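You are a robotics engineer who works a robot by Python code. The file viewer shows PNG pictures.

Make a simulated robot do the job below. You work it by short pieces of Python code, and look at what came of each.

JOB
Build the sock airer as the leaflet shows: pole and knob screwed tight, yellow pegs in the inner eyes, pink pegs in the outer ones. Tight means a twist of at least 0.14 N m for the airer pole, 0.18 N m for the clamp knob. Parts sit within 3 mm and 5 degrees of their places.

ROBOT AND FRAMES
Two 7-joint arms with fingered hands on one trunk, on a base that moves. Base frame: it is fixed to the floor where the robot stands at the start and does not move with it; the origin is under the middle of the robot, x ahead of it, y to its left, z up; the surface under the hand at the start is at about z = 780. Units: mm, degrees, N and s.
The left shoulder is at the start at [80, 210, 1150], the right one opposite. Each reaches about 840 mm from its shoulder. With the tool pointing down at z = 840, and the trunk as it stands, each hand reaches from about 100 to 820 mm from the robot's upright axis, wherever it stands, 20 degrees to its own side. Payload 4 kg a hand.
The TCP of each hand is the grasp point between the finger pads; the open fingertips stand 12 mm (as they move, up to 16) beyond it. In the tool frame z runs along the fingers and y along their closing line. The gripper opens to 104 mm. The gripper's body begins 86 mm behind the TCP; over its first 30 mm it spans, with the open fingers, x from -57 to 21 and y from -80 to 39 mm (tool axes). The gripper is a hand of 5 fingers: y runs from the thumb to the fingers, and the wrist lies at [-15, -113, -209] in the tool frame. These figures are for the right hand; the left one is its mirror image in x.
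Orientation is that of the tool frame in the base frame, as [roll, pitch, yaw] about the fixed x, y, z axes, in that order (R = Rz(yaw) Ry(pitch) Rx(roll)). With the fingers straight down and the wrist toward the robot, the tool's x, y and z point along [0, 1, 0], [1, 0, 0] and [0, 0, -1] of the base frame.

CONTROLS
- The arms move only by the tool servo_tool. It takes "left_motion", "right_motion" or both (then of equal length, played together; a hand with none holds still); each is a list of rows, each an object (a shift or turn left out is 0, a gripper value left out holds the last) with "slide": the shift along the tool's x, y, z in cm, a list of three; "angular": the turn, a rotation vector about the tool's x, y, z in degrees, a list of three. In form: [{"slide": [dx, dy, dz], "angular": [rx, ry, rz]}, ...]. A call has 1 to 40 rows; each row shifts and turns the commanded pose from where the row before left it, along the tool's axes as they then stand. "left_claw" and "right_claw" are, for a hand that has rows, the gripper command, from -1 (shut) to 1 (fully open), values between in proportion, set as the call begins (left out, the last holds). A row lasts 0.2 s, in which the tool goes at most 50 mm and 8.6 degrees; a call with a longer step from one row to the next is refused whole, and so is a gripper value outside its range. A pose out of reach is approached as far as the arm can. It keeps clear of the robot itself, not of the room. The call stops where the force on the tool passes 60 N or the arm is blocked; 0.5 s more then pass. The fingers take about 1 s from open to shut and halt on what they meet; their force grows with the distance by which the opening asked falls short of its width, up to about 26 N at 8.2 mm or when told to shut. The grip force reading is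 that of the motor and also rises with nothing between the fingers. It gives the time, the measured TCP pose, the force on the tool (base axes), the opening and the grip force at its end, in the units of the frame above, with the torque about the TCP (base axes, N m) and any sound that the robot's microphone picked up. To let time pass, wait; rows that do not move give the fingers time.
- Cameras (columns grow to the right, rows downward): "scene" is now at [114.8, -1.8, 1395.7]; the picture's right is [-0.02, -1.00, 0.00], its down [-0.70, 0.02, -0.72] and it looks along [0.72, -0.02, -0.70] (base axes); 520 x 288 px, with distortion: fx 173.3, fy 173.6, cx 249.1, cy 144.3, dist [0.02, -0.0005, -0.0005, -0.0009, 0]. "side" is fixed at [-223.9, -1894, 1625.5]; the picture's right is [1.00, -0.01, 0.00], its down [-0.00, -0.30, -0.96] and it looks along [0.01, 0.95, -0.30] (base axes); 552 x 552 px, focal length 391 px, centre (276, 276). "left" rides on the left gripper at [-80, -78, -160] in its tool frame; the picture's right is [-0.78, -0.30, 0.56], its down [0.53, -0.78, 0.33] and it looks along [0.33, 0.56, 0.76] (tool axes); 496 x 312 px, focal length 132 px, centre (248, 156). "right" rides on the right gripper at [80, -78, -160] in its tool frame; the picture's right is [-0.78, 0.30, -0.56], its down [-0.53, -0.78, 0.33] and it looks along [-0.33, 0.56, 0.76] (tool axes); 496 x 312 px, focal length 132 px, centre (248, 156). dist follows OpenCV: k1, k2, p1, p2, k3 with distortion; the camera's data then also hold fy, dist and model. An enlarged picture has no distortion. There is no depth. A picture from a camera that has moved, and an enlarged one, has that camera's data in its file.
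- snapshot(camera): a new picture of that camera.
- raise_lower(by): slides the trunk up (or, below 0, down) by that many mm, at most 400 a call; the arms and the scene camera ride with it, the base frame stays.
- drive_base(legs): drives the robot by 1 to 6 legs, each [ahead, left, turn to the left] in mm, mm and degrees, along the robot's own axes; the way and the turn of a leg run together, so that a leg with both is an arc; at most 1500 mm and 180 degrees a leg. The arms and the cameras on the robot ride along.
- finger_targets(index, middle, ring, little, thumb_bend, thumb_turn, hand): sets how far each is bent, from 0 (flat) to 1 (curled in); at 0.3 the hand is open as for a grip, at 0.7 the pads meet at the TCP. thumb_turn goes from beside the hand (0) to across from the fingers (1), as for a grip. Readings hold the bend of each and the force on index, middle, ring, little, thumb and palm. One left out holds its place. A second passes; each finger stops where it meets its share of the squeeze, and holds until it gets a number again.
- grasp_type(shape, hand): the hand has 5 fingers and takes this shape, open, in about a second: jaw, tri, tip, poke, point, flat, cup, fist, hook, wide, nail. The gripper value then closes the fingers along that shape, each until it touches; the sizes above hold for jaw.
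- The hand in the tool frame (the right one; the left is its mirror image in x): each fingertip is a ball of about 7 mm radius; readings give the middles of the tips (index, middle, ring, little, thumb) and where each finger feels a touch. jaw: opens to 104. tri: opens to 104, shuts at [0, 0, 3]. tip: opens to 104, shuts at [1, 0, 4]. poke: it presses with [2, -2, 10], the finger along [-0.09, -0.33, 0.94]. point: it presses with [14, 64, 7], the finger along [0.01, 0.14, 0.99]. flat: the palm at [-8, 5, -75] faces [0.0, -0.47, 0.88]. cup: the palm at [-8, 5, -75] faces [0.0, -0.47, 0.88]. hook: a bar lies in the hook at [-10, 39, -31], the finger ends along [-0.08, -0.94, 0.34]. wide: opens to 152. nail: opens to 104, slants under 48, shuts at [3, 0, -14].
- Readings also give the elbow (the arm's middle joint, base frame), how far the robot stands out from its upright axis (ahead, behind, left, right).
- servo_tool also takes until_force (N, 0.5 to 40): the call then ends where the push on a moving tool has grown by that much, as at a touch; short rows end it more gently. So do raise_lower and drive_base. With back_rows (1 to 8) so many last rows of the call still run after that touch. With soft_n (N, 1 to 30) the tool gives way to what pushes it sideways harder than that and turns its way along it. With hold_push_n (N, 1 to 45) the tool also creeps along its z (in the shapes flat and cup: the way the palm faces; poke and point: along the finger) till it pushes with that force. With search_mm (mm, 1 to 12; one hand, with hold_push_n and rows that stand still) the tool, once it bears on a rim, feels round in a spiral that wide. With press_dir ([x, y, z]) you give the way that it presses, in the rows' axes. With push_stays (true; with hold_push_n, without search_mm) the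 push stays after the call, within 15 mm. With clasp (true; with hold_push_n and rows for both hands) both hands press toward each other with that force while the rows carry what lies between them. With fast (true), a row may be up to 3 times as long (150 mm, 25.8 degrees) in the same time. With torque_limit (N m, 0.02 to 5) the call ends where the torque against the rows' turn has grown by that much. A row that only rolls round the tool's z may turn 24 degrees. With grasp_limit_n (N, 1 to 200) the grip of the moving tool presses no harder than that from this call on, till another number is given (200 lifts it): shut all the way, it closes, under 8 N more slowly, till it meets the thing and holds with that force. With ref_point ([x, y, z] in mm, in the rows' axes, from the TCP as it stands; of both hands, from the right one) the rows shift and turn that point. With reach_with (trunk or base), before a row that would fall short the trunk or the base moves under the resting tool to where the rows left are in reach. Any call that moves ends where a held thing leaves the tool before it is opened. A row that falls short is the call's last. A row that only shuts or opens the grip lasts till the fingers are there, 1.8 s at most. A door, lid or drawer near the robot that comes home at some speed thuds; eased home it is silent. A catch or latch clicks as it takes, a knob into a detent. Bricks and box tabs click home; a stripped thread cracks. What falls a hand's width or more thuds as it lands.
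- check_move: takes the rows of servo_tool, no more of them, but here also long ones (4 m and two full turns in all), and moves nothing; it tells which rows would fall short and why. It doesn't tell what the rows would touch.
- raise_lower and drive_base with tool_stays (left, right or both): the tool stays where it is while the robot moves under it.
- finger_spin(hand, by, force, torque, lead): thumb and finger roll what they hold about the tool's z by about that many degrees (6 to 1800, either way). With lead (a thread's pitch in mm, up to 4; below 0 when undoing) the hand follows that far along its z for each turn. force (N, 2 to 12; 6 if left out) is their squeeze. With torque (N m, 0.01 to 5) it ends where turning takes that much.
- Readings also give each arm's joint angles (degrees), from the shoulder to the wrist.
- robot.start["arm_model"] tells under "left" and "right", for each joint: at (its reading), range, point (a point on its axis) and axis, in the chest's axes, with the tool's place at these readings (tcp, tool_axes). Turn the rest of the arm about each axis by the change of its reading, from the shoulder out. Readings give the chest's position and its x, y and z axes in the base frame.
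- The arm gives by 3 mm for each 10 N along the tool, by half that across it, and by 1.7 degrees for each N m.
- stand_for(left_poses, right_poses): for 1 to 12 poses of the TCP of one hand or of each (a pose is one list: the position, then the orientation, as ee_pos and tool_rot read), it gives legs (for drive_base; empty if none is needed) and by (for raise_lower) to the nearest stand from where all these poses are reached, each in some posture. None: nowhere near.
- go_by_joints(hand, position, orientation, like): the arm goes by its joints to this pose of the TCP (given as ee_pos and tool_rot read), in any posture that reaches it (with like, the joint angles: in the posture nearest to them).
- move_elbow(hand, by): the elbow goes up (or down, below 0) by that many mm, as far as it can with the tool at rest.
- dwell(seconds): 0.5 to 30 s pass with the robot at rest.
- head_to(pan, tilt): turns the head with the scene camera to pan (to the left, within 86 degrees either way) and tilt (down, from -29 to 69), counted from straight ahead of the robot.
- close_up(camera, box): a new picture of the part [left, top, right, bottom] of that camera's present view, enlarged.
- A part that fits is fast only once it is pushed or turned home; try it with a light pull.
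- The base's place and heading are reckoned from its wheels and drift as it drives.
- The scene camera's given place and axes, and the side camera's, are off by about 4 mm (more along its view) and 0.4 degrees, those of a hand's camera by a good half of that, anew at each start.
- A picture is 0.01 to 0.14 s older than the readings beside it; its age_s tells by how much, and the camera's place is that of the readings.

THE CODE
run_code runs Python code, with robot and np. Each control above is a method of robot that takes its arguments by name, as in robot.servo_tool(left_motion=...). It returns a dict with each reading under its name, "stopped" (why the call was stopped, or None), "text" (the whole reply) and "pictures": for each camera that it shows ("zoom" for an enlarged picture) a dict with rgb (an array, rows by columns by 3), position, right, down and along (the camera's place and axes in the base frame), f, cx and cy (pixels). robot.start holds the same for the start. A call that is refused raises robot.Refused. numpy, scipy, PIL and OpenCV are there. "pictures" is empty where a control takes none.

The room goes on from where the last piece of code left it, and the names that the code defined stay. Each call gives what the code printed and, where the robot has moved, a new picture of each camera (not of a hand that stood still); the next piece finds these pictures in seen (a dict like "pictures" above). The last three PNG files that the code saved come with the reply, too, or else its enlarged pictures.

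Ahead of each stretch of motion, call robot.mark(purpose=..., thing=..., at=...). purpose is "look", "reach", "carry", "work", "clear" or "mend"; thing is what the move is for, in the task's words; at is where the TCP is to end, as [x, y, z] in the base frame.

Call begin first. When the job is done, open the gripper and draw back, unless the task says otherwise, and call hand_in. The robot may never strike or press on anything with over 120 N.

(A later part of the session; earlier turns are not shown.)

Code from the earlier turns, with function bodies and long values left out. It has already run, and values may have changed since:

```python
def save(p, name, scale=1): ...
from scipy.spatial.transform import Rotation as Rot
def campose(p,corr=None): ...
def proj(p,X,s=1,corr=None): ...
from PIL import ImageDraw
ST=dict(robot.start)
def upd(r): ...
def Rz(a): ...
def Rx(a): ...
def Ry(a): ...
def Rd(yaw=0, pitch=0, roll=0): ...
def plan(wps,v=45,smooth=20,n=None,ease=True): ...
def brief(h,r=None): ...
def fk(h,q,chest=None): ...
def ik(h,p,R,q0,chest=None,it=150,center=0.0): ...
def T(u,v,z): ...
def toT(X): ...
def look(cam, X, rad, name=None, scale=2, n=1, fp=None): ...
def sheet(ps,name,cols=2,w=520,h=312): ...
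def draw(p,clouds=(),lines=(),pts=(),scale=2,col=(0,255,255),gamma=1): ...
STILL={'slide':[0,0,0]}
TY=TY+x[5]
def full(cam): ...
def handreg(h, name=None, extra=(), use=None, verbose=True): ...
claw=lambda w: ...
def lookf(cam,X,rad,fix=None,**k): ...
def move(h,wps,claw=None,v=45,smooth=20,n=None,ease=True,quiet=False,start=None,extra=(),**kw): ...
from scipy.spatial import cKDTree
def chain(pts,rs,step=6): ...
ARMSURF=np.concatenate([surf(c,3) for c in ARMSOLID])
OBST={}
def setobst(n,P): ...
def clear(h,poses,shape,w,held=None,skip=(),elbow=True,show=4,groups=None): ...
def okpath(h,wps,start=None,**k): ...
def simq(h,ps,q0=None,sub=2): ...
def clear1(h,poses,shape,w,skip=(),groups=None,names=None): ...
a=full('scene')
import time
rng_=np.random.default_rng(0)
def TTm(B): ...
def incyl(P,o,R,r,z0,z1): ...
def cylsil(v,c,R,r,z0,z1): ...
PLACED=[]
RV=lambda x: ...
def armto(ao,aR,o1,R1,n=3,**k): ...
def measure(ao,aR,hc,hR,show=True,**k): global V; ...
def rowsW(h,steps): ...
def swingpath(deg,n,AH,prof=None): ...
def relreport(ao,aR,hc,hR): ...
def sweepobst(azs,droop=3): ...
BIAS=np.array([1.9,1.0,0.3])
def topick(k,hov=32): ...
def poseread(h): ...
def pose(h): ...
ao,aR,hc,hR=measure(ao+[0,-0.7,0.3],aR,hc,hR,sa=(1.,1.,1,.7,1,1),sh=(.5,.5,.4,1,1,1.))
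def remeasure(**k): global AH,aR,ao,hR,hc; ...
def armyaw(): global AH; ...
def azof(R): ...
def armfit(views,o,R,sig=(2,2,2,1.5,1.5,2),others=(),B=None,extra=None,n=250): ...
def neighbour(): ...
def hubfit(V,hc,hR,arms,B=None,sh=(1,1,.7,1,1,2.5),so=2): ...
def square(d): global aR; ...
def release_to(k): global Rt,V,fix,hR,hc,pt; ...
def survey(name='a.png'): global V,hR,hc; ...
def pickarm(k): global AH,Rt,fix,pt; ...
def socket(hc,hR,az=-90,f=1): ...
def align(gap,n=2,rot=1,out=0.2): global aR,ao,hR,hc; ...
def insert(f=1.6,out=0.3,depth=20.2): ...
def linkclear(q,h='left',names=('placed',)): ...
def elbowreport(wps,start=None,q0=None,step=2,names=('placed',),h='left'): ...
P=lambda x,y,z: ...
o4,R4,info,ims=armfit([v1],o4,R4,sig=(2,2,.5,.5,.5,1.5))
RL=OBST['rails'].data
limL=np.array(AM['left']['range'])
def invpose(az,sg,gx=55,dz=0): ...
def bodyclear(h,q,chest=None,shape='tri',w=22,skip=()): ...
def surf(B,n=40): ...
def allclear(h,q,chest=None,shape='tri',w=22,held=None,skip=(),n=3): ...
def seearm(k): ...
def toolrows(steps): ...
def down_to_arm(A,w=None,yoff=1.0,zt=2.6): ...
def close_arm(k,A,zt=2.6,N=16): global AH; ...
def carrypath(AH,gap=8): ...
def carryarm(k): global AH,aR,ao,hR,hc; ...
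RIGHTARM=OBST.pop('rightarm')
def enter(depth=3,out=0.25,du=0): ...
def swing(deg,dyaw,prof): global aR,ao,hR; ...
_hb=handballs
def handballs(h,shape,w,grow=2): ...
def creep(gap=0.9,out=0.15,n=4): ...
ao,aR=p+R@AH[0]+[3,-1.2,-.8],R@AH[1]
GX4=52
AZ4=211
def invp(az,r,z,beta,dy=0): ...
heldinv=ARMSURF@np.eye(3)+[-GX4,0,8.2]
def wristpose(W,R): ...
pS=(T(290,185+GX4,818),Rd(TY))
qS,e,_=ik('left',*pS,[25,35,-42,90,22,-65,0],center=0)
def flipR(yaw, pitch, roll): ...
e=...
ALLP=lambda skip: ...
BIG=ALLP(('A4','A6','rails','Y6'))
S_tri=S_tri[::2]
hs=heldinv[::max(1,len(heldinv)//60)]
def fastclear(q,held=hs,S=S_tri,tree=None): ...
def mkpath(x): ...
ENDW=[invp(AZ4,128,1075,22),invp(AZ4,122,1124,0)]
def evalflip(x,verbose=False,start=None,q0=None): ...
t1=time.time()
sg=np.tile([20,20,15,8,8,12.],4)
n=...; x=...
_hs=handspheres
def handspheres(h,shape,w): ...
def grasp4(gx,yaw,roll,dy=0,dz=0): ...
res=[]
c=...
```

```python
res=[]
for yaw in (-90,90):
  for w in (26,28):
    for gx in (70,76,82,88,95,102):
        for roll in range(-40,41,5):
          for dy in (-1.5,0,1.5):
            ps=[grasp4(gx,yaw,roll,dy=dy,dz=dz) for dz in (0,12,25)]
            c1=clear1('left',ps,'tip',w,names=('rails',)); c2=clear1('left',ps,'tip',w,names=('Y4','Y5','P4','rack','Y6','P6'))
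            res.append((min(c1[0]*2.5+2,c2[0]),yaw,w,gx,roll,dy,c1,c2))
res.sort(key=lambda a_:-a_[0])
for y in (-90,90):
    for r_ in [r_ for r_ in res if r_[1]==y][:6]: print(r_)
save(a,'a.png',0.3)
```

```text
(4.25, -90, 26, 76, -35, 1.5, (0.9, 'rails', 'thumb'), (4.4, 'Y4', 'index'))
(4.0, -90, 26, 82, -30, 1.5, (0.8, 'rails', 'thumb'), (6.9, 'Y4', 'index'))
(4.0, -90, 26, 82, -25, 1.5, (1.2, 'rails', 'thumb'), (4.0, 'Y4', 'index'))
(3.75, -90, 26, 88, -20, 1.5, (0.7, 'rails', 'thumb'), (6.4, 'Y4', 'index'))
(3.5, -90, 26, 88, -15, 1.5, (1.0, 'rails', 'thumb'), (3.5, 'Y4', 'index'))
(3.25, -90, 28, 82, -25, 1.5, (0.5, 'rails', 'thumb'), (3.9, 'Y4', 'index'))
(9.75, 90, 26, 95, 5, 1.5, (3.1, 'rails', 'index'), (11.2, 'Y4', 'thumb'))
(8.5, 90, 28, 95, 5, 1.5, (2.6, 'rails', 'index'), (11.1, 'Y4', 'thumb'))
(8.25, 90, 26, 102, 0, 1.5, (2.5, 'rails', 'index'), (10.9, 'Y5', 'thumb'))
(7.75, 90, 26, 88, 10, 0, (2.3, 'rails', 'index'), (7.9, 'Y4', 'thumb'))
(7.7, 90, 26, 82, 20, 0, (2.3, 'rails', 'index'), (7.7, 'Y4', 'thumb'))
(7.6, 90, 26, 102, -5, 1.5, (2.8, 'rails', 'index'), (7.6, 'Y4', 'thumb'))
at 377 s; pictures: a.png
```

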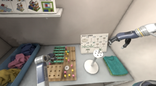

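```python
robot.mark(purpose='clear',thing='airer arm 6',at=(pose('left')[0]+[0,0,45]).tolist())
r=upd(robot.servo_tool(left_motion=[STILL],left_claw=claw(31))); print('open',ST['left_opening'],ST['left_finger forces']); assert ST['left_opening']>28
PLACED.append((ao,aR@Ry(3))); sweepobst([azof(R) for o,R in PLACED]); OBST.pop('rightarm',None)
for gx,roll in ((84,-35),(88,-30),(88,-35),(92,-25)):
    g=grasp4(gx,-90,roll,dy=2.5); ps=[(g[0]-g[1][:,2]*d,g[1]) for d in (0,10,20,40,70)]
    print(gx,roll,clear1('left',ps,'tip',28,names=('rails',)),clear1('left',ps,'tip',28,names=('Y4',)),clear1('left',ps,'tip',28,names=('Y5','P4','rack','Y6','P6','knob')))
g=grasp4(86,-90,-32,dy=2.5); G=g[0]-BIAS; p,R=pose('left')
wps=[(p+[0,0,35],R),(T(185,-230,1160),R),(T(215,-40,1155),Rd(TY-25)),(T(270,130,1110),Rd(TY-60,0,-15)),(G-g[1][:,2]*150+[0,10,0],g[1]),(G-g[1][:,2]*85,g[1])]
o=clear('left',plan([pose('left')]+wps,v=10,smooth=25)[3:],'tri',31,show=5); print(okpath('left',wps,smooth=25)); oq=elbowreport(wps,step=4); print(np.round(oq[-1][0]),np.round(oq[-1][2])); save(a,'a.png',0.3)
```

```text
open 28.9 [0.1, 0.0, 0.0, 0.0, 0.0, 0.1]
84 -35 (0.2, 'rails', 'thumb') (11.8, 'Y4', 'indextip') (8.4, 'Y5', 'curled')
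88 -30 (0.0, 'rails', 'thumb') (14.0, 'Y4', 'indextip') (7.9, 'Y5', 'curled')
88 -35 (-0.4, 'rails', 'thumb') (13.9, 'Y4', 'indextip') (9.3, 'Y5', 'curled')
92 -25 (-0.1, 'rails', 'thumb') (16.6, 'Y4', 'indextip') (7.5, 'Y5', 'curled')
clear: [('shelf', (-7.2, 'wrist', 49)), ('Y5', (11.0, 'fingers', 76)), ('placed', (12.8, 'thumbtip', 0)), ('pole', (27.4, 'thumbtip', 10)), ('Y4', (36.6, 'indextip', 76))]
(True, 19, 'every row is in reach')
0 [ 148. -285. 1112.] [-46.  99. -92.  44.  60. -94.  89.] [  57.   32. 1297.] 161 [188, 182, 175, 166, 154, 136, 120, 107]
4 [ 198. -147. 1158.] [-13. 105. -84.  78.  66. -92.  79.] [ 126.  186. 1324.] 207 [228, 228, 228, 215, 198, 180, 159, 138]
8 [ 233.   17. 1140.] [ 27.  94. -72.  98.  79. -75.  37.] [  97.  388. 1262.] 236 [236, 236, 236, 236, 236, 234, 227, 217]
12 [ 279.  140. 1077.] [ 38.  78. -67.  72. 103. -84. -26.] [  58.  427. 1177.] 311 [314, 314, 314, 312, 309, 303, 295, 285]
16 [309. 184. 910.] [  10.   73.  -69.    2.  108. -101.  -78.] [ 118.  299. 1156.] 246 [246, 244, 241, 239]
[ 14.  67. -70.  13. 107. -96. -75.] [ 100.  319. 1124.]
at 378 s; pictures: scene, left, side, a.png
```

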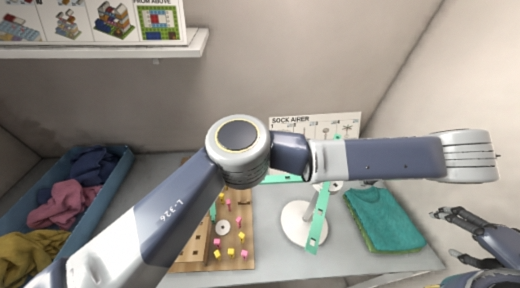

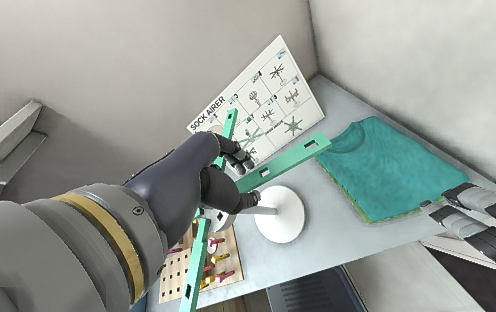

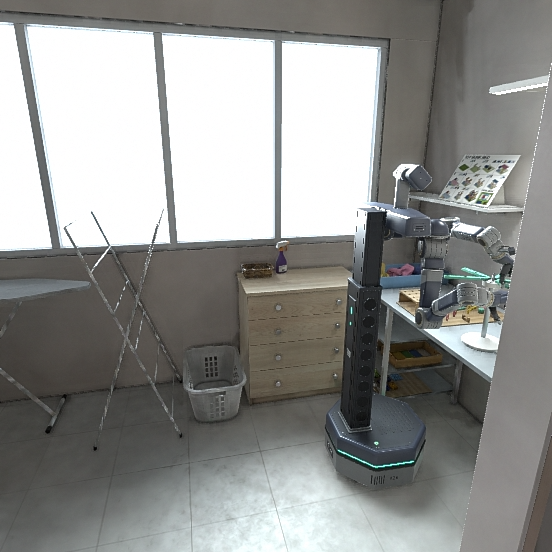

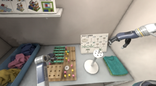

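```python
for gx,roll in ((90,-22),(94,-16),(98,-10),(102,-5)):
    g=grasp4(gx,-90,roll,dy=2.5); ps=[(g[0]-g[1][:,2]*d-g[1][:,1]*max(d-30,0)*0.3,g[1]) for d in (0,10,20,30,50,70)]
    print(gx,roll,clear1('left',ps,'tip',28,names=('rails',)),clear1('left',ps,'tip',28,names=('Y4',)),clear1('left',ps,'tip',28,names=('Y5','P4','rack','Y6','P6','knob')))
GX1,RO1=91,-21; g=grasp4(GX1,-90,RO1,dy=2.5); G=g[0]-BIAS; p,R=pose('left')
wps=[(p+[0,0,35],R),(T(185,-230,1160),R),(T(195,-40,1155),Rd(TY-20)),(T(215,130,1100),Rd(TY-50)),(G-g[1][:,2]*170-g[1][:,1]*30-[30,0,0],Rd(TY-75,0,-10)),(G-g[1][:,2]*80-g[1][:,1]*22,g[1])]
o=clear('left',plan([pose('left')]+wps,v=10,smooth=25)[3:],'tri',31,show=5); print(okpath('left',wps+[(G,g[1])],smooth=25)); oq=simq('left',plan([pose('left')]+wps+[(G,g[1])],smooth=25)); print(np.round(oq[-1][0]),np.round(oq[-1][2])); save(a,'a.png',0.3)
```

```text
90 -22 (0.5, 'rails', 'thumb') (12.6, 'Y4', 'index') (7.6, 'Y5', 'curled')
94 -16 (0.3, 'rails', 'thumb') (10.8, 'Y4', 'index') (9.0, 'Y5', 'curled')
98 -10 (0.1, 'rails', 'thumb') (8.9, 'Y4', 'index') (11.3, 'Y5', 'curled')
102 -5 (-0.2, 'rails', 'thumb') (7.1, 'Y4', 'index') (12.9, 'Y5', 'curled')
clear: [('placed', (12.9, 'thumbtip', 0)), ('pole', (26.5, 'thumbtip', 10)), ('Y5', (28.5, 'fingers', 71)), ('Y4', (34.2, 'fingers', 71)), ('hub', (38.8, 'fingers', 0))]
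(True, 20, 'every row is in reach')
[ 32.  56. -82.  43. 103. -77. -72.] [  39.  379. 1077.]
at 378 s; pictures: scene, side, a.png
```

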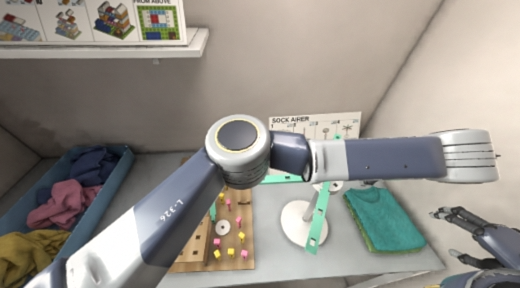

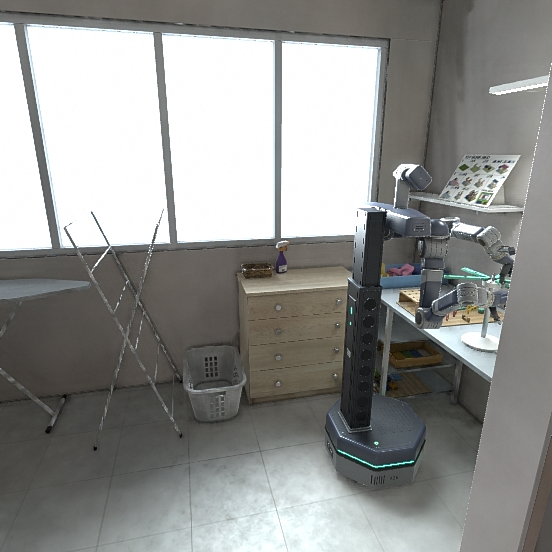

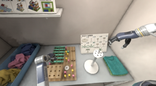

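```python
robot.mark(purpose='mend',thing='pick up the dropped airer arm 4',at=g[0].tolist())
r=move('left',wps[:-1],smooth=25); assert not r['stopped']
r=upd(robot.grasp_type(shape='tip',hand='left')); pt,Rt,fix=handreg('left')
r=move('left',[(g[0]-g[1][:,2]*80-g[1][:,1]*18,g[1])],start=(pt,Rt),claw=claw(28),v=30,extra=[STILL]*2); print(ST['left_fingertips'])
pt,Rt,fix=handreg('left','b.png'); print(toT(pt))
def handview(h,shape,w,pose_,cams=('scene','right','side'),rad=55,name='a.png',off=(0,0,-25),n=2):
    p,R=pose_; S,G=handspheres(h,shape,w); S=S[~np.isin(G,['camera','wrist'])]; ims=[]
    for c in cams:
        v=look(c,p+R@np.array(off),rad,n=n); im=draw(v,scale=1.5); d=ImageDraw.Draw(im); o,_=campose(v)
        for s_ in S[::2]:
            X=R@s_[:3]+p; u=proj(v,X,1.5); rr=s_[3]*v['f']*1.5/((X-o)@np.array(v['along'])); d.ellipse([u[0]-rr,u[1]-rr,u[0]+rr,u[1]+rr],outline=(255,80,80))
        ims.append(im)
    sheet(ims,name,2,640,430)
handview('left','tip',28,(pt,Rt))
```

```text
17 rows; err [ 0.15 -2.06 -2.87] [-0.44  0.02 -0.3 ]
left t 382.7 pos [809.0, 170.5, 953.0] rot [179.6, 10.2, 24.5] F [0.1, 0.2, 0.1] T [-0.01, 0.0, 0.04] open 28.9 grip 0.0 ff [0.0, 0.0, 0.0, 0.0, 0.0, 0.0] q [47.3, 68.3, -78.3, 69.2, 101.9, -79.1, -55.3] elbow [517.0, 362.8, 1130.5] stopped None
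  > left joints allow a turn about the tool's z of: [70.0, -230.0]
left true-read [2.44 0.8  0.97] [ 0.07 -0.07  0.04] in tool [ 2.34  0.29 -1.41] {'n': [542, 633, 84, 168, 196], 'med': 0.2, 'sd': array([0.11, 0.1 , 0.23, 0.03, 0.05, 0.02])}
5 rows; err [-1.83 -1.39 -1.57] [-0.21  0.03  0.35]
left t 386.3 pos [811.9, 149.5, 870.7] rot [179.8, 21.1, 20.0] F [1.2, 0.6, -0.7] T [0.01, -0.01, 0.02] open 30.0 grip 0.1 ff [0.0, 0.1, 0.1, 0.1, 0.1, 0.1] q [33.6, 63.2, -78.9, 45.6, 105.4, -83.6, -67.2] elbow [560.8, 317.7, 1108.5] stopped None
  > left joints allow a turn about the tool's z of: [30.0, -200.0]
[[-0.8, 19.2, 3.9], [8.9, -3.9, -46.4], [24.4, -6.8, -55.4], [36.5, -7.2, -62.2], [-0.1, -23.6, 3.1]]
left true-read [2.19 0.15 0.79] [ 0.05 -0.05  0.06] in tool [ 1.69  0.62 -1.49] {'n': [573, 691, 5, 160, 247], 'med': 0.19, 'sd': array([0.07, 0.07, 0.19, 0.02, 0.04, 0.02])}
[272.   189.1  870.77]
at 386 s; pictures: scene, left, side, b.png, a.png
```

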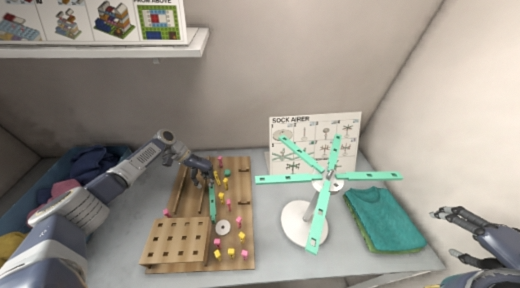

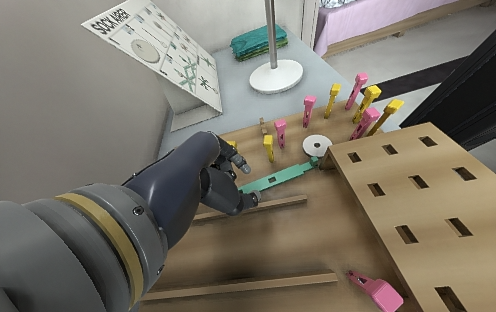

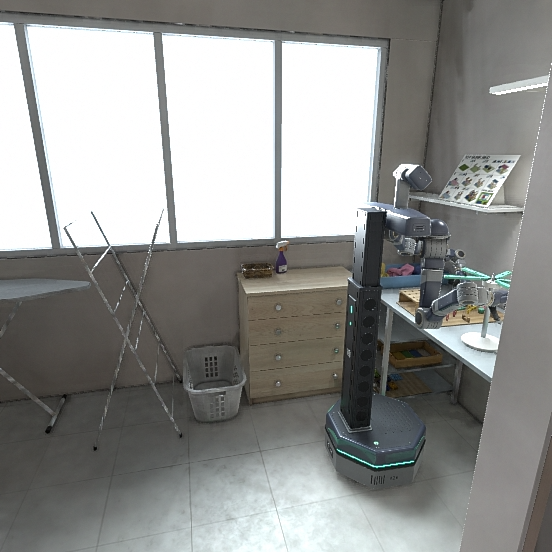

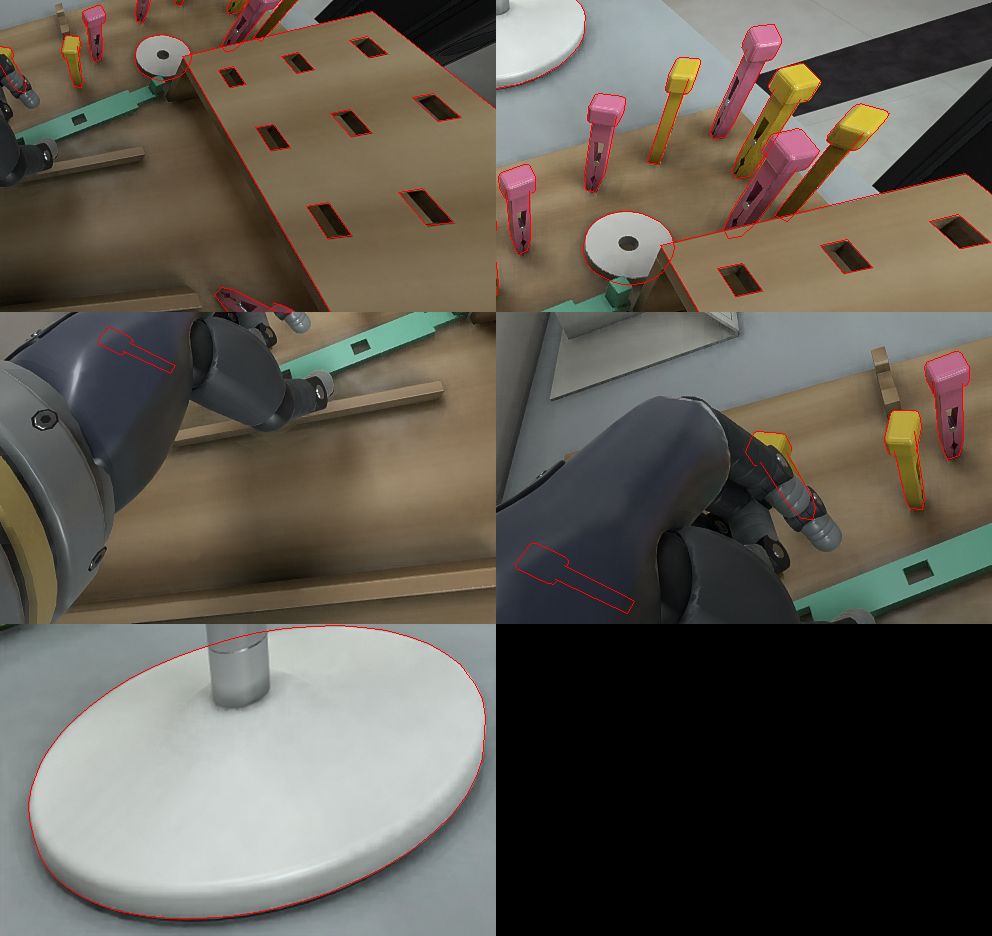

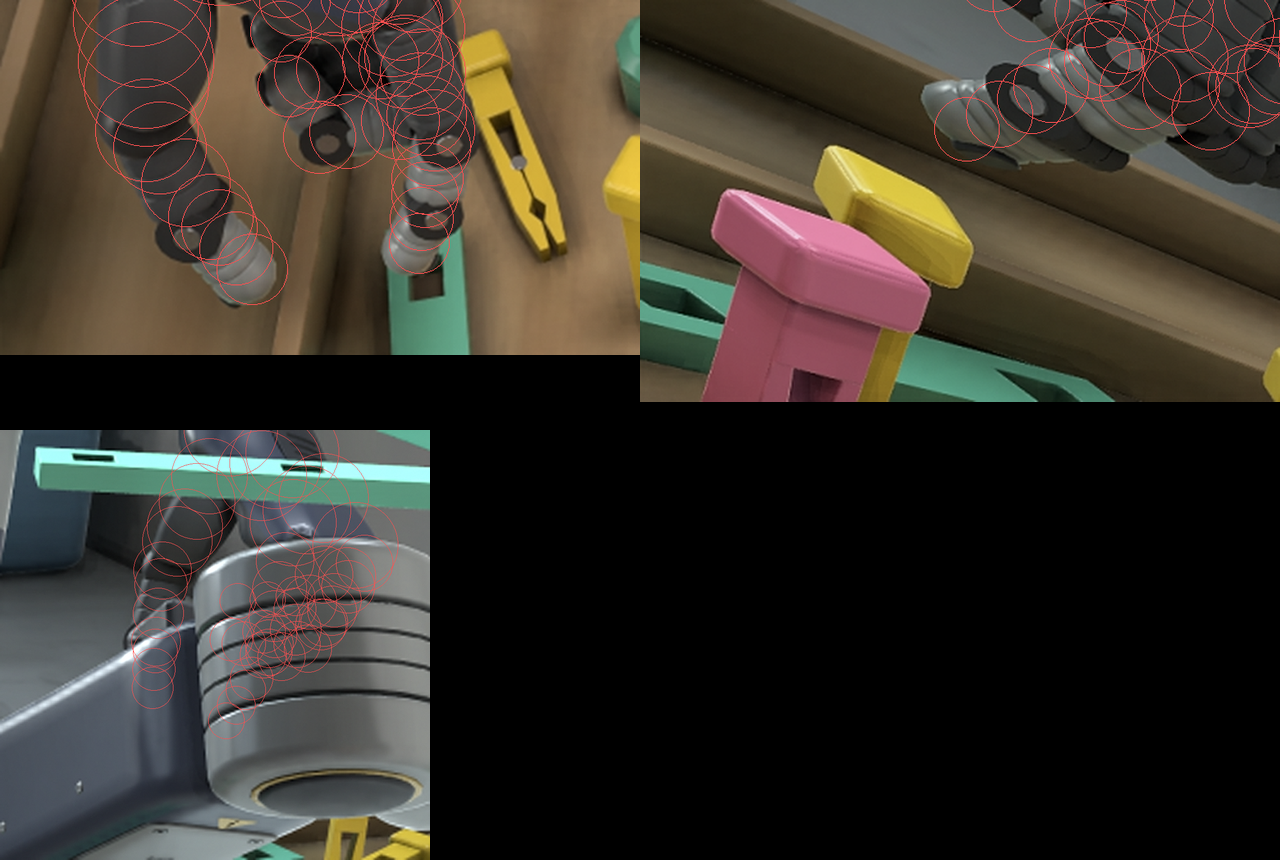

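```python
vA=lookf('left',[o4,o4+R4@[120,0,0]],15,fix,n=2); o4,R4,info,ims=armfit([vA],o4,Rz(TY+azof(R4))@Rx(180),sig=(1,1,.3,.1,.1,.7),B=handballs('left','tip',30)); print(toT(o4),azof(R4),info['n'],info['med'])
g=grasp4(GX1,-90,RO1,dy=4.3); ax=g[1][:,2]
wps=[(g[0]-ax*45-g[1][:,1]*6,g[1]),(g[0]-ax*30,g[1]),(g[0]-ax*17,g[1])]
ps=plan([(pt,Rt)]+wps,v=4,smooth=8); print([clear1('left',ps,'tip',28,names=(n_,)) for n_ in ('Y4','Y5','rails')])
r=move('left',wps,start=(pt,Rt),v=16,smooth=8)
pt,Rt,fix=handreg('left'); print('to go (tool)',Rt.T@(g[0]-pt),Rot.from_matrix(Rt.T@g[1]).as_rotvec(degrees=True))
handview('left','tip',28,(pt,Rt),cams=('scene','left','right'),rad=50,off=(0,0,-10))
```

```text
[155.34 153.44 784.85] 9.94483802055078 [393] 0.14
[(14.9, 'Y4', 'index'), (7.4, 'Y5', 'curled'), (9.1, 'rails', 'thumbtip')]
6 rows; err [-2.56  2.25  1.01] [ 0.35  0.13 -0.16]
left t 387.8 pos [797.0, 126.3, 814.8] rot [-179.6, 21.0, 19.7] F [0.1, 0.1, -0.5] T [0.01, 0.03, -0.02] open 27.8 grip 0.0 ff [0.0, 0.0, 0.0, 0.1, 0.1, 0.0] q [31.9, 57.3, -81.2, 44.3, 103.2, -78.0, -69.9] elbow [555.1, 300.6, 1082.2] stopped None
  > left joints allow a turn about the tool's z of: [30.0, -190.0]
left true-read [ 1.39 -0.02 -0.11] [0.03 0.16 0.03] in tool [ 1.25  0.48 -0.37] {'n': [672, 735, 41, 181, 261], 'med': 0.2, 'sd': array([0.07, 0.06, 0.13, 0.02, 0.03, 0.02])}
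to go (tool) [ 0.69  2.65 17.7 ] [-0.48  0.14  0.04]
at 388 s; pictures: scene, left, side, a.png
```

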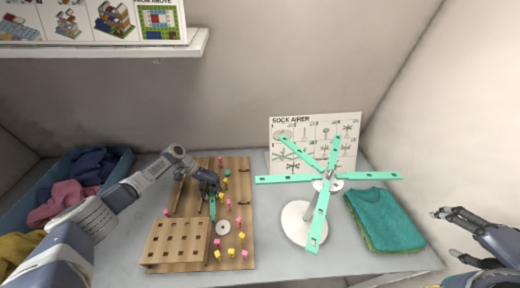

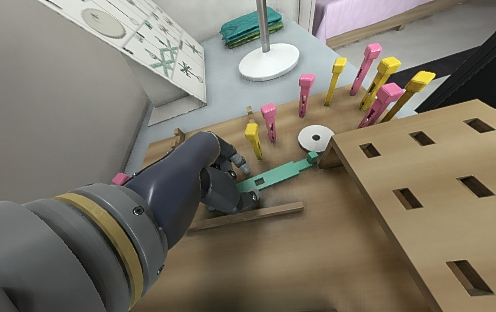

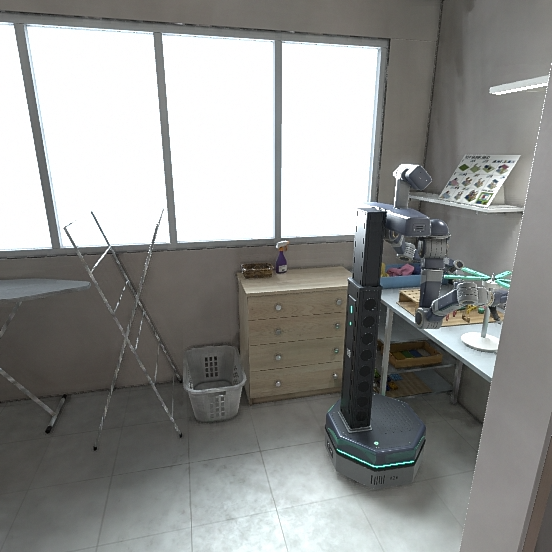

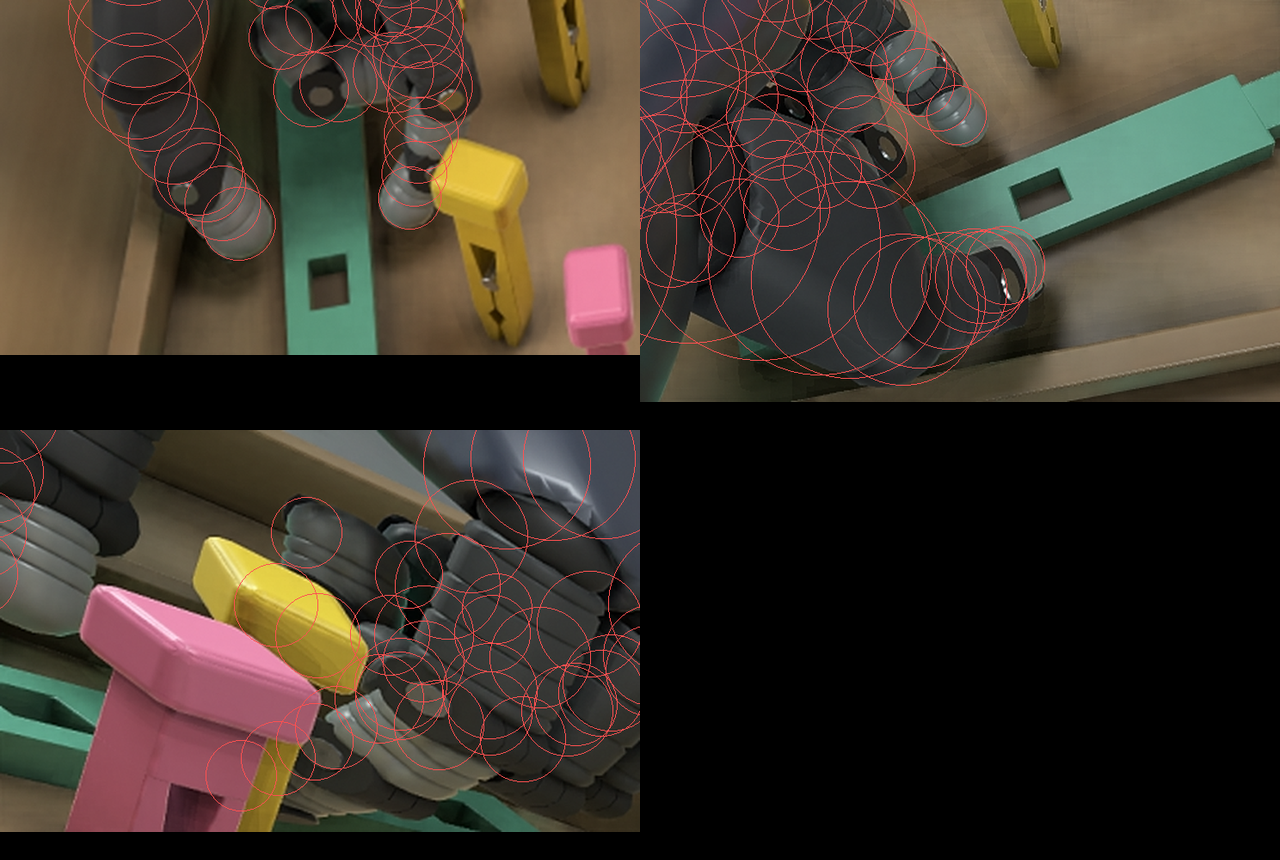

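```python
print(ST['left_fingertips'])
d=Rt.T@(g[0]-pt)-[0,0.9,0]; dn=Rt.T@[0,0,-1.]
r=upd(robot.servo_tool(left_motion=toolrows([d*[.5,.6,.2],d*[.5,.4,.25],d*[0,0,.25],d*[0,0,.18],d*[0,0,.12],dn,dn,dn]),until_force=3)); brief('left'); print(r.get('left_touch'))
pt,Rt,fix=handreg('left'); print('to go (tool)',Rt.T@(g[0]-pt)); print('tips',[toT(pt+Rt@np.array(t)) for t in np.array(ST['left_fingertips'])[[0,4]]])
handview('left','tip',28,(pt,Rt),cams=('scene','left'),rad=40,off=(0,0,-5))
```

```text
[[0.6, 19.9, 4.5], [8.9, -3.9, -46.4], [24.5, -7.2, -55.3], [36.5, -7.2, -62.2], [-0.1, -21.8, 2.8]]
left t 389.4 pos [795.5, 125.1, 801.2] rot [-179.6, 21.0, 19.7] F [-0.4, -1.3, 0.0] T [0.04, -0.03, -0.01] open 29.2 grip 0.1 ff [0.0, 0.0, 0.1, 0.0, 0.1, 0.0] q [31.2, 56.0, -80.8, 42.6, 102.6, -77.3, -71.3] elbow [554.2, 298.2, 1075.3] stopped stopped in row 5 (left hand): the force on the tool changed by as much as was asked; the commanded pose now lies on the row's line, as far along as the tool got
None
left true-read [ 2.    1.14 -0.52] [ 0.02 -0.02  0.01] in tool [ 2.3  -0.4  -0.33] {'n': [738, 64, 192, 258], 'med': 0.23, 'sd': array([0.08, 0.07, 0.14, 0.02, 0.04, 0.02])}
to go (tool) [-1.94  1.72  4.55]
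tips [array([251.84, 146.93, 795.91]), array([245.3 , 188.71, 798.01])]
at 389 s; pictures: scene, left, side, a.png
```

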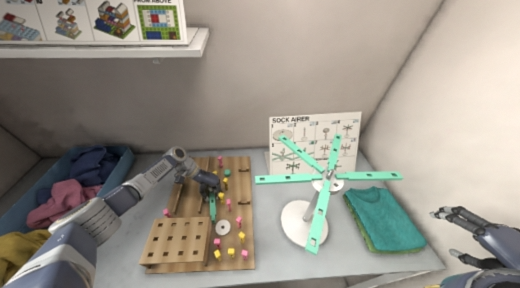

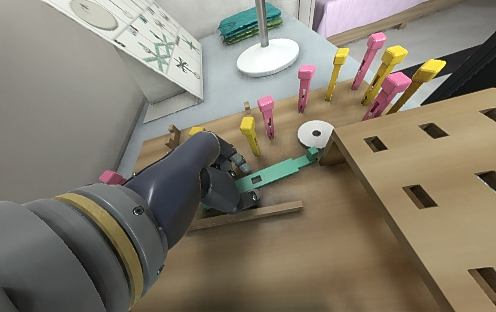

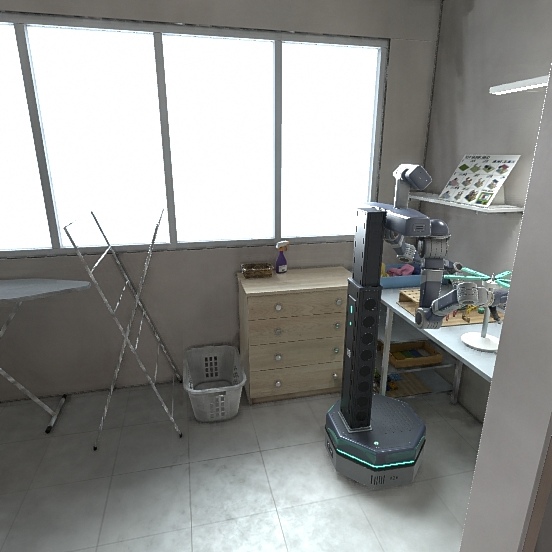

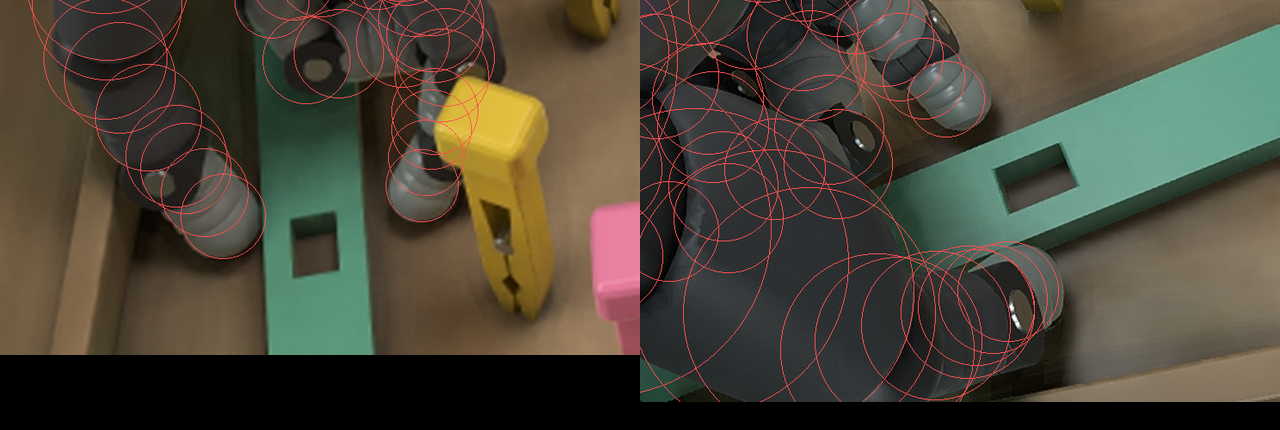

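```python
r=upd(robot.servo_tool(left_motion=toolrows([(0,1.8,0),dn*1.5,dn*1.5,dn*1.0,(0,0,0),(0,0,0)]))); brief('left'); print(r.get('left_touch'),r.get('left_mean force'))
pt,Rt,fix=handreg('left'); print('tips',[toT(pt+Rt@np.array(t)) for t in np.array(ST['left_fingertips'])[[0,4]]])
handview('left','tip',28,(pt,Rt),cams=('scene','left'),rad=40,off=(0,0,-5))
```

```text
left t 390.8 pos [794.8, 122.0, 800.5] rot [-179.6, 20.9, 19.8] F [0.0, 0.5, 8.2] T [0.12, 0.0, -0.01] open 29.3 grip 0.0 ff [1.9, 0.1, 0.0, 0.0, 6.8, 0.0] q [30.8, 56.0, -80.6, 42.3, 102.4, -77.1, -71.3] elbow [555.3, 295.1, 1077.7] stopped None
[[4.6, 22.4, 10.9], None, None, None, [5.0, -24.0, 11.5]] [0.09, 0.98, 8.37]
left true-read [2.77 1.89 0.95] [ 0.1   0.04 -0.03] in tool [ 2.69 -0.85 -2.04] {'n': [733, 57, 192, 263], 'med': 0.21, 'sd': array([0.08, 0.08, 0.14, 0.02, 0.03, 0.02])}
tips [array([252.33, 145.06, 795.57]), array([245.74, 186.83, 797.74])]
at 391 s; pictures: scene, side, a.png
```

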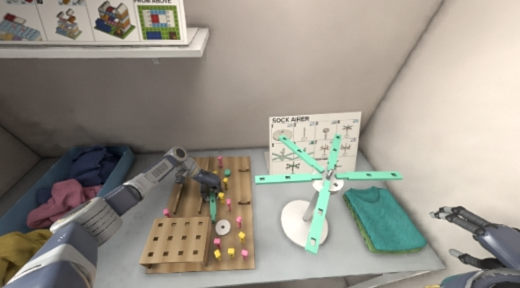

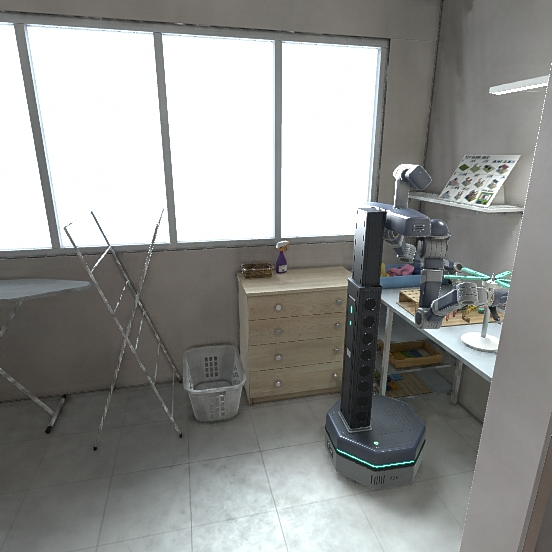

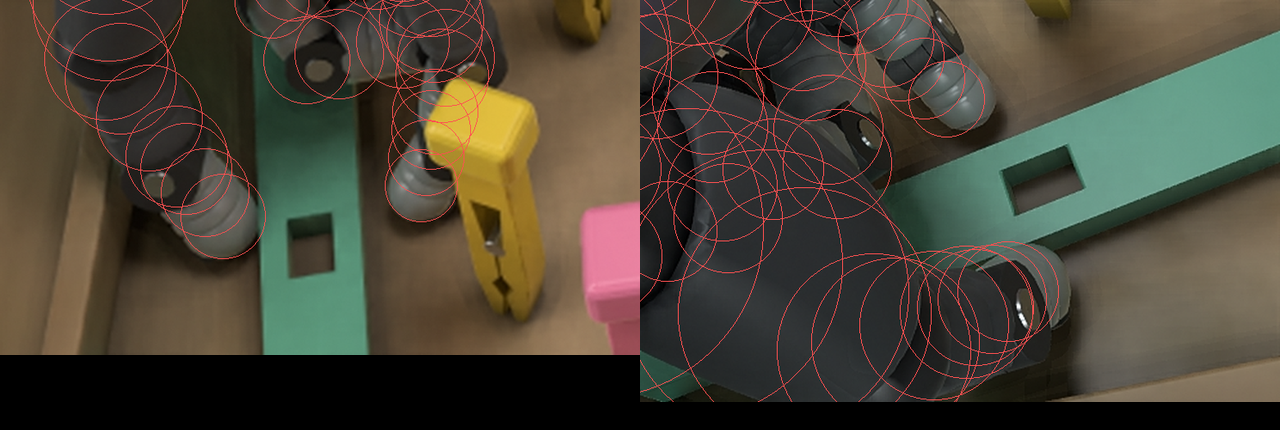

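```python
r=upd(robot.servo_tool(left_motion=toolrows([dn*1.0])+[STILL]*4,left_claw=-1,grasp_limit_n=10)); brief('left'); print(r.get('left_touch'),ST['left_fingertips'])
def arm_in_left(o,Ra,shape='tip',w=20,sig=(1.5,1.5,1.5,2,1.5,1.5),name='a.png'):
    # o,Ra: guess in the left hand's own reckoning of the world
    p,R=pose('left'); x0=(Ra.T@(p-o))[0]; tipside=(R.T@Ra[:,0])[0]<0
    v=look('left',[o+Ra@[x0,0,-5],o+Ra@[174 if tipside else -7,0,-5]]+([] if tipside else [o+Ra@[0,0,-30]]),14,n=2)
    global hc; h0=hc; o2,R2,info,ims=armfit([v],o,Ra,sig=sig,B=_hb('left',shape,w,1),n=400)
    ims[0].resize((992,624)).save(name); t=(R.T@(o2-p),R.T@R2); x0=(R2.T@(p+R@[0,0,3.4]-o2)); print('pad centre in the arm frame',x0,'arm az',round(azof(R2),1),'z axis',R2[:,2],info['n'],info['med']); return o2,R2,t
p,R=pose('left'); oL,RL4,t4=arm_in_left(o4-(pt-p)+[0,-3,0],R4)
```

```text
left t 392.3 pos [795.8, 124.9, 800.1] rot [-179.3, 20.8, 20.0] F [0.2, 4.2, 10.4] T [0.26, 0.05, 0.0] open 17.9 grip 10.1 ff [8.0, 0.0, 0.0, 0.0, 18.2, 0.1] q [30.6, 56.1, -80.6, 42.1, 102.3, -77.1, -71.2] elbow [555.1, 294.3, 1080.0] stopped None
[[-0.9, 7.5, 2.8], None, None, None, [1.9, -18.1, 7.8]] [[-1.0, 11.6, 2.9], [9.0, -2.8, -51.4], [25.5, -8.0, -60.2], [35.9, -8.2, -65.7], [-1.9, -20.0, 3.0]]
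pad centre in the arm frame [ 96.12   3.16 -10.86] arm az 9.7 z axis [ 0.01 -0.01 -1.  ] [403] 0.19
at 392 s; pictures: scene, left, side, a.png
```

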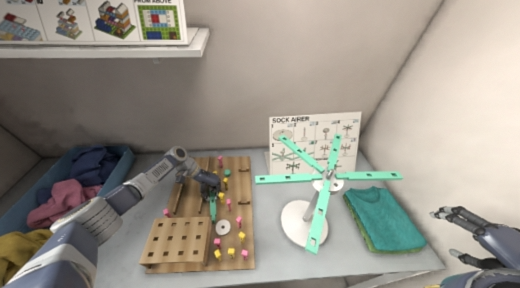

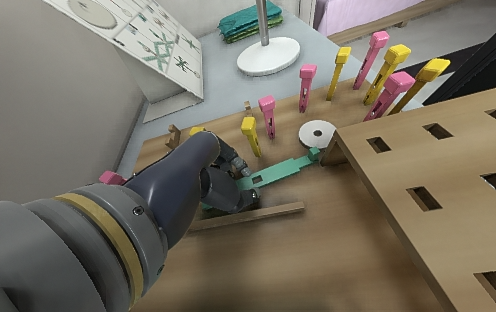

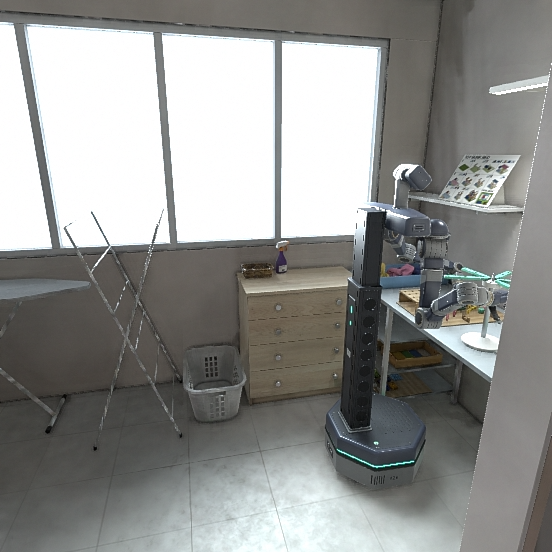

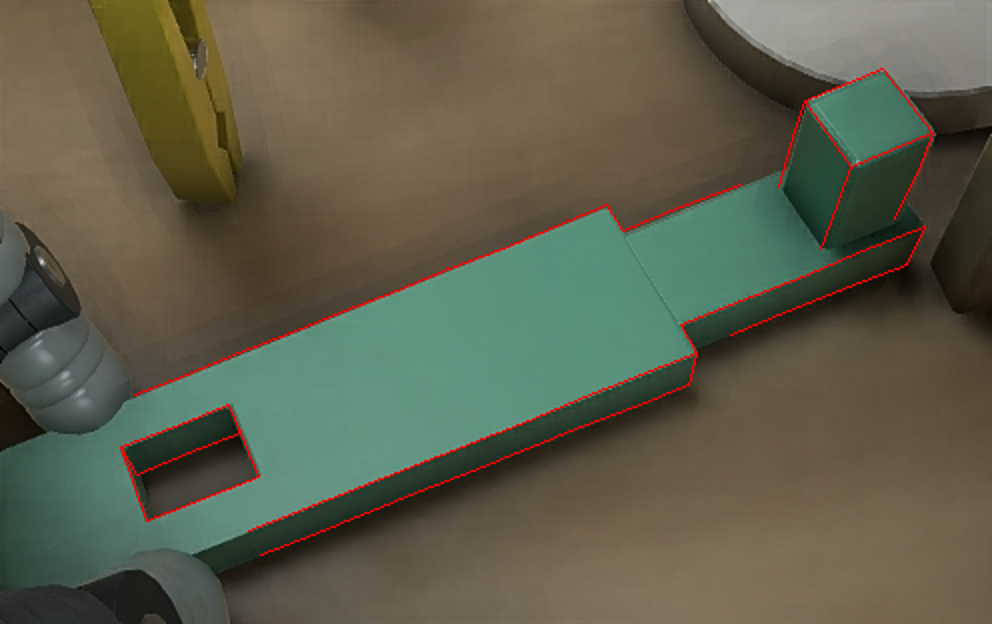

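```python
import inspect
p,R=pose('left'); print(toT(p)); print(t4)
fs=full('scene'); fl=full('left'); fd=full('side')
v1=look('scene',p,130,n=2); v2=look('left',p,45,n=2); v3=look('side',p,120,n=2); v4=look('right',p,120,n=2)
sheet([v1,v2,v3,v4],'a.png',2,700,470)
print(ST.keys())
```

```text
[250.06 165.6  800.54]
(array([-85.76,  -3.32,  48.13]), array([[ 0.93, -0.01,  0.36],
       [ 0.  ,  1.  ,  0.02],
       [-0.36, -0.02,  0.93]]))
dict_keys(['stopped', 'text', 't', 'left_ee_pos', 'left_tool_rot', 'left_contact_force', 'left_wrist_torque', 'left_opening', 'left_grasp_force', 'left_shape', 'left_bend', 'left_finger forces', 'left_fingertips', 'left_joint angles', 'left_elbow', 'right_ee_pos', 'right_tool_rot', 'right_contact_force', 'right_wrist_torque', 'right_opening', 'right_grasp_force', 'right_shape', 'right_bend', 'right_finger forces', 'right_fingertips', 'right_joint angles', 'right_elbow', 'trunk travel left (down, up)', 'robot x, y, heading', 'stands out', 'chest position', 'chest axes', 'head pan, tilt', 'pictures', 'arm_model', "left joints allow a turn about the tool's z of", 'left_touch', 'stopped in row 7 (left hand)', "right joints allow a turn about the tool's z of", 'left_mean force', 'right_mean force', 'stopped in row 6 (left hand)', 'right_touch', 'fingers rolled', 'strokes', 'right hand out of reach, approached as far as the arm can', 'stopped in row 9 (right hand)', 'stopped in row 17 (left hand)', 'heard', 'stopped in row 9 (left hand)', 'left hand out of reach, approached as far as the arm can', 'stopped in row 5 (left hand)'])
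at 392 s; pictures: a.png
```

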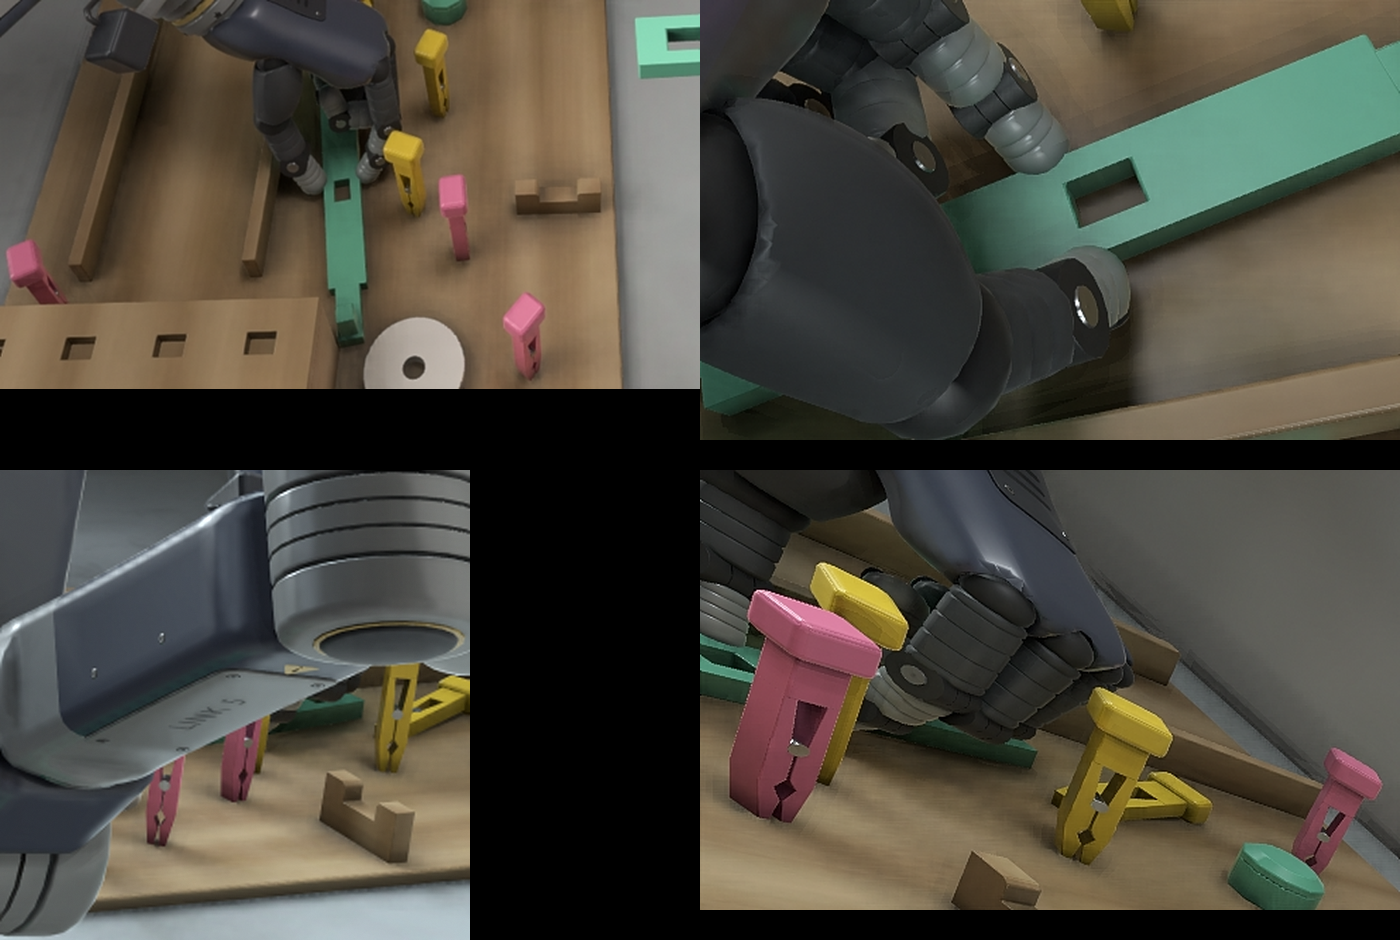

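```python
robot.mark(purpose='mend',thing='dropped arm 4: test lift',at=(pose('left')[0]+[0,0,7]).tolist())
pb=pose('left')[0]
r=upd(robot.servo_tool(left_motion=rowsW('left',[(0.3,0,1.5),(0.5,0,2),(0.7,0,2),(0.5,0,1.5)])+[STILL]*2)); brief('left'); print(r.get('left_touch'),r.get('left_fingertips'),r.get('heard'))
p,R=pose('left'); print('moved',Rz(-TY)@(p-pb))
o2,R2,t2=arm_in_left(p+R@t4[0],R@t4[1],sig=(2,2,3,5,3,2),name='b.png'); print(t2[0]-t4[0], Rot.from_matrix(t4[1].T@t2[1]).as_rotvec(degrees=True))
v1=look('scene',p,110,n=2); v4=look('right',p,100,n=2); sheet([v1,v4],'a.png',2,700,470)
```

```text
left t 393.7 pos [795.8, 121.9, 802.3] rot [-179.7, 21.0, 19.7] F [-1.0, 0.4, -0.6] T [-0.01, 0.02, 0.0] open 15.8 grip 4.9 ff [4.1, 0.0, 0.0, 0.0, 4.1, 0.0] q [30.7, 56.1, -80.3, 42.4, 102.3, -77.4, -71.1] elbow [555.1, 294.3, 1080.0] stopped None
[[-1.6, 10.2, 3.4], None, None, None, [-1.2, -12.3, 3.5]] [[-1.7, 15.8, 3.8], [8.8, -2.3, -56.8], [25.1, -5.0, -63.9], [36.7, -5.8, -68.7], [0.1, -17.8, 3.0]] None
moved [ 0.4  -2.53  0.34]
pad centre in the arm frame [ 95.31   1.49 -11.83] arm az 7.5 z axis [ 0.01  0.02 -1.  ] [403] 0.21
[ 1.8  -1.91  1.61] [1.64 0.75 1.97]
at 394 s; pictures: scene, side, b.png, a.png
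```

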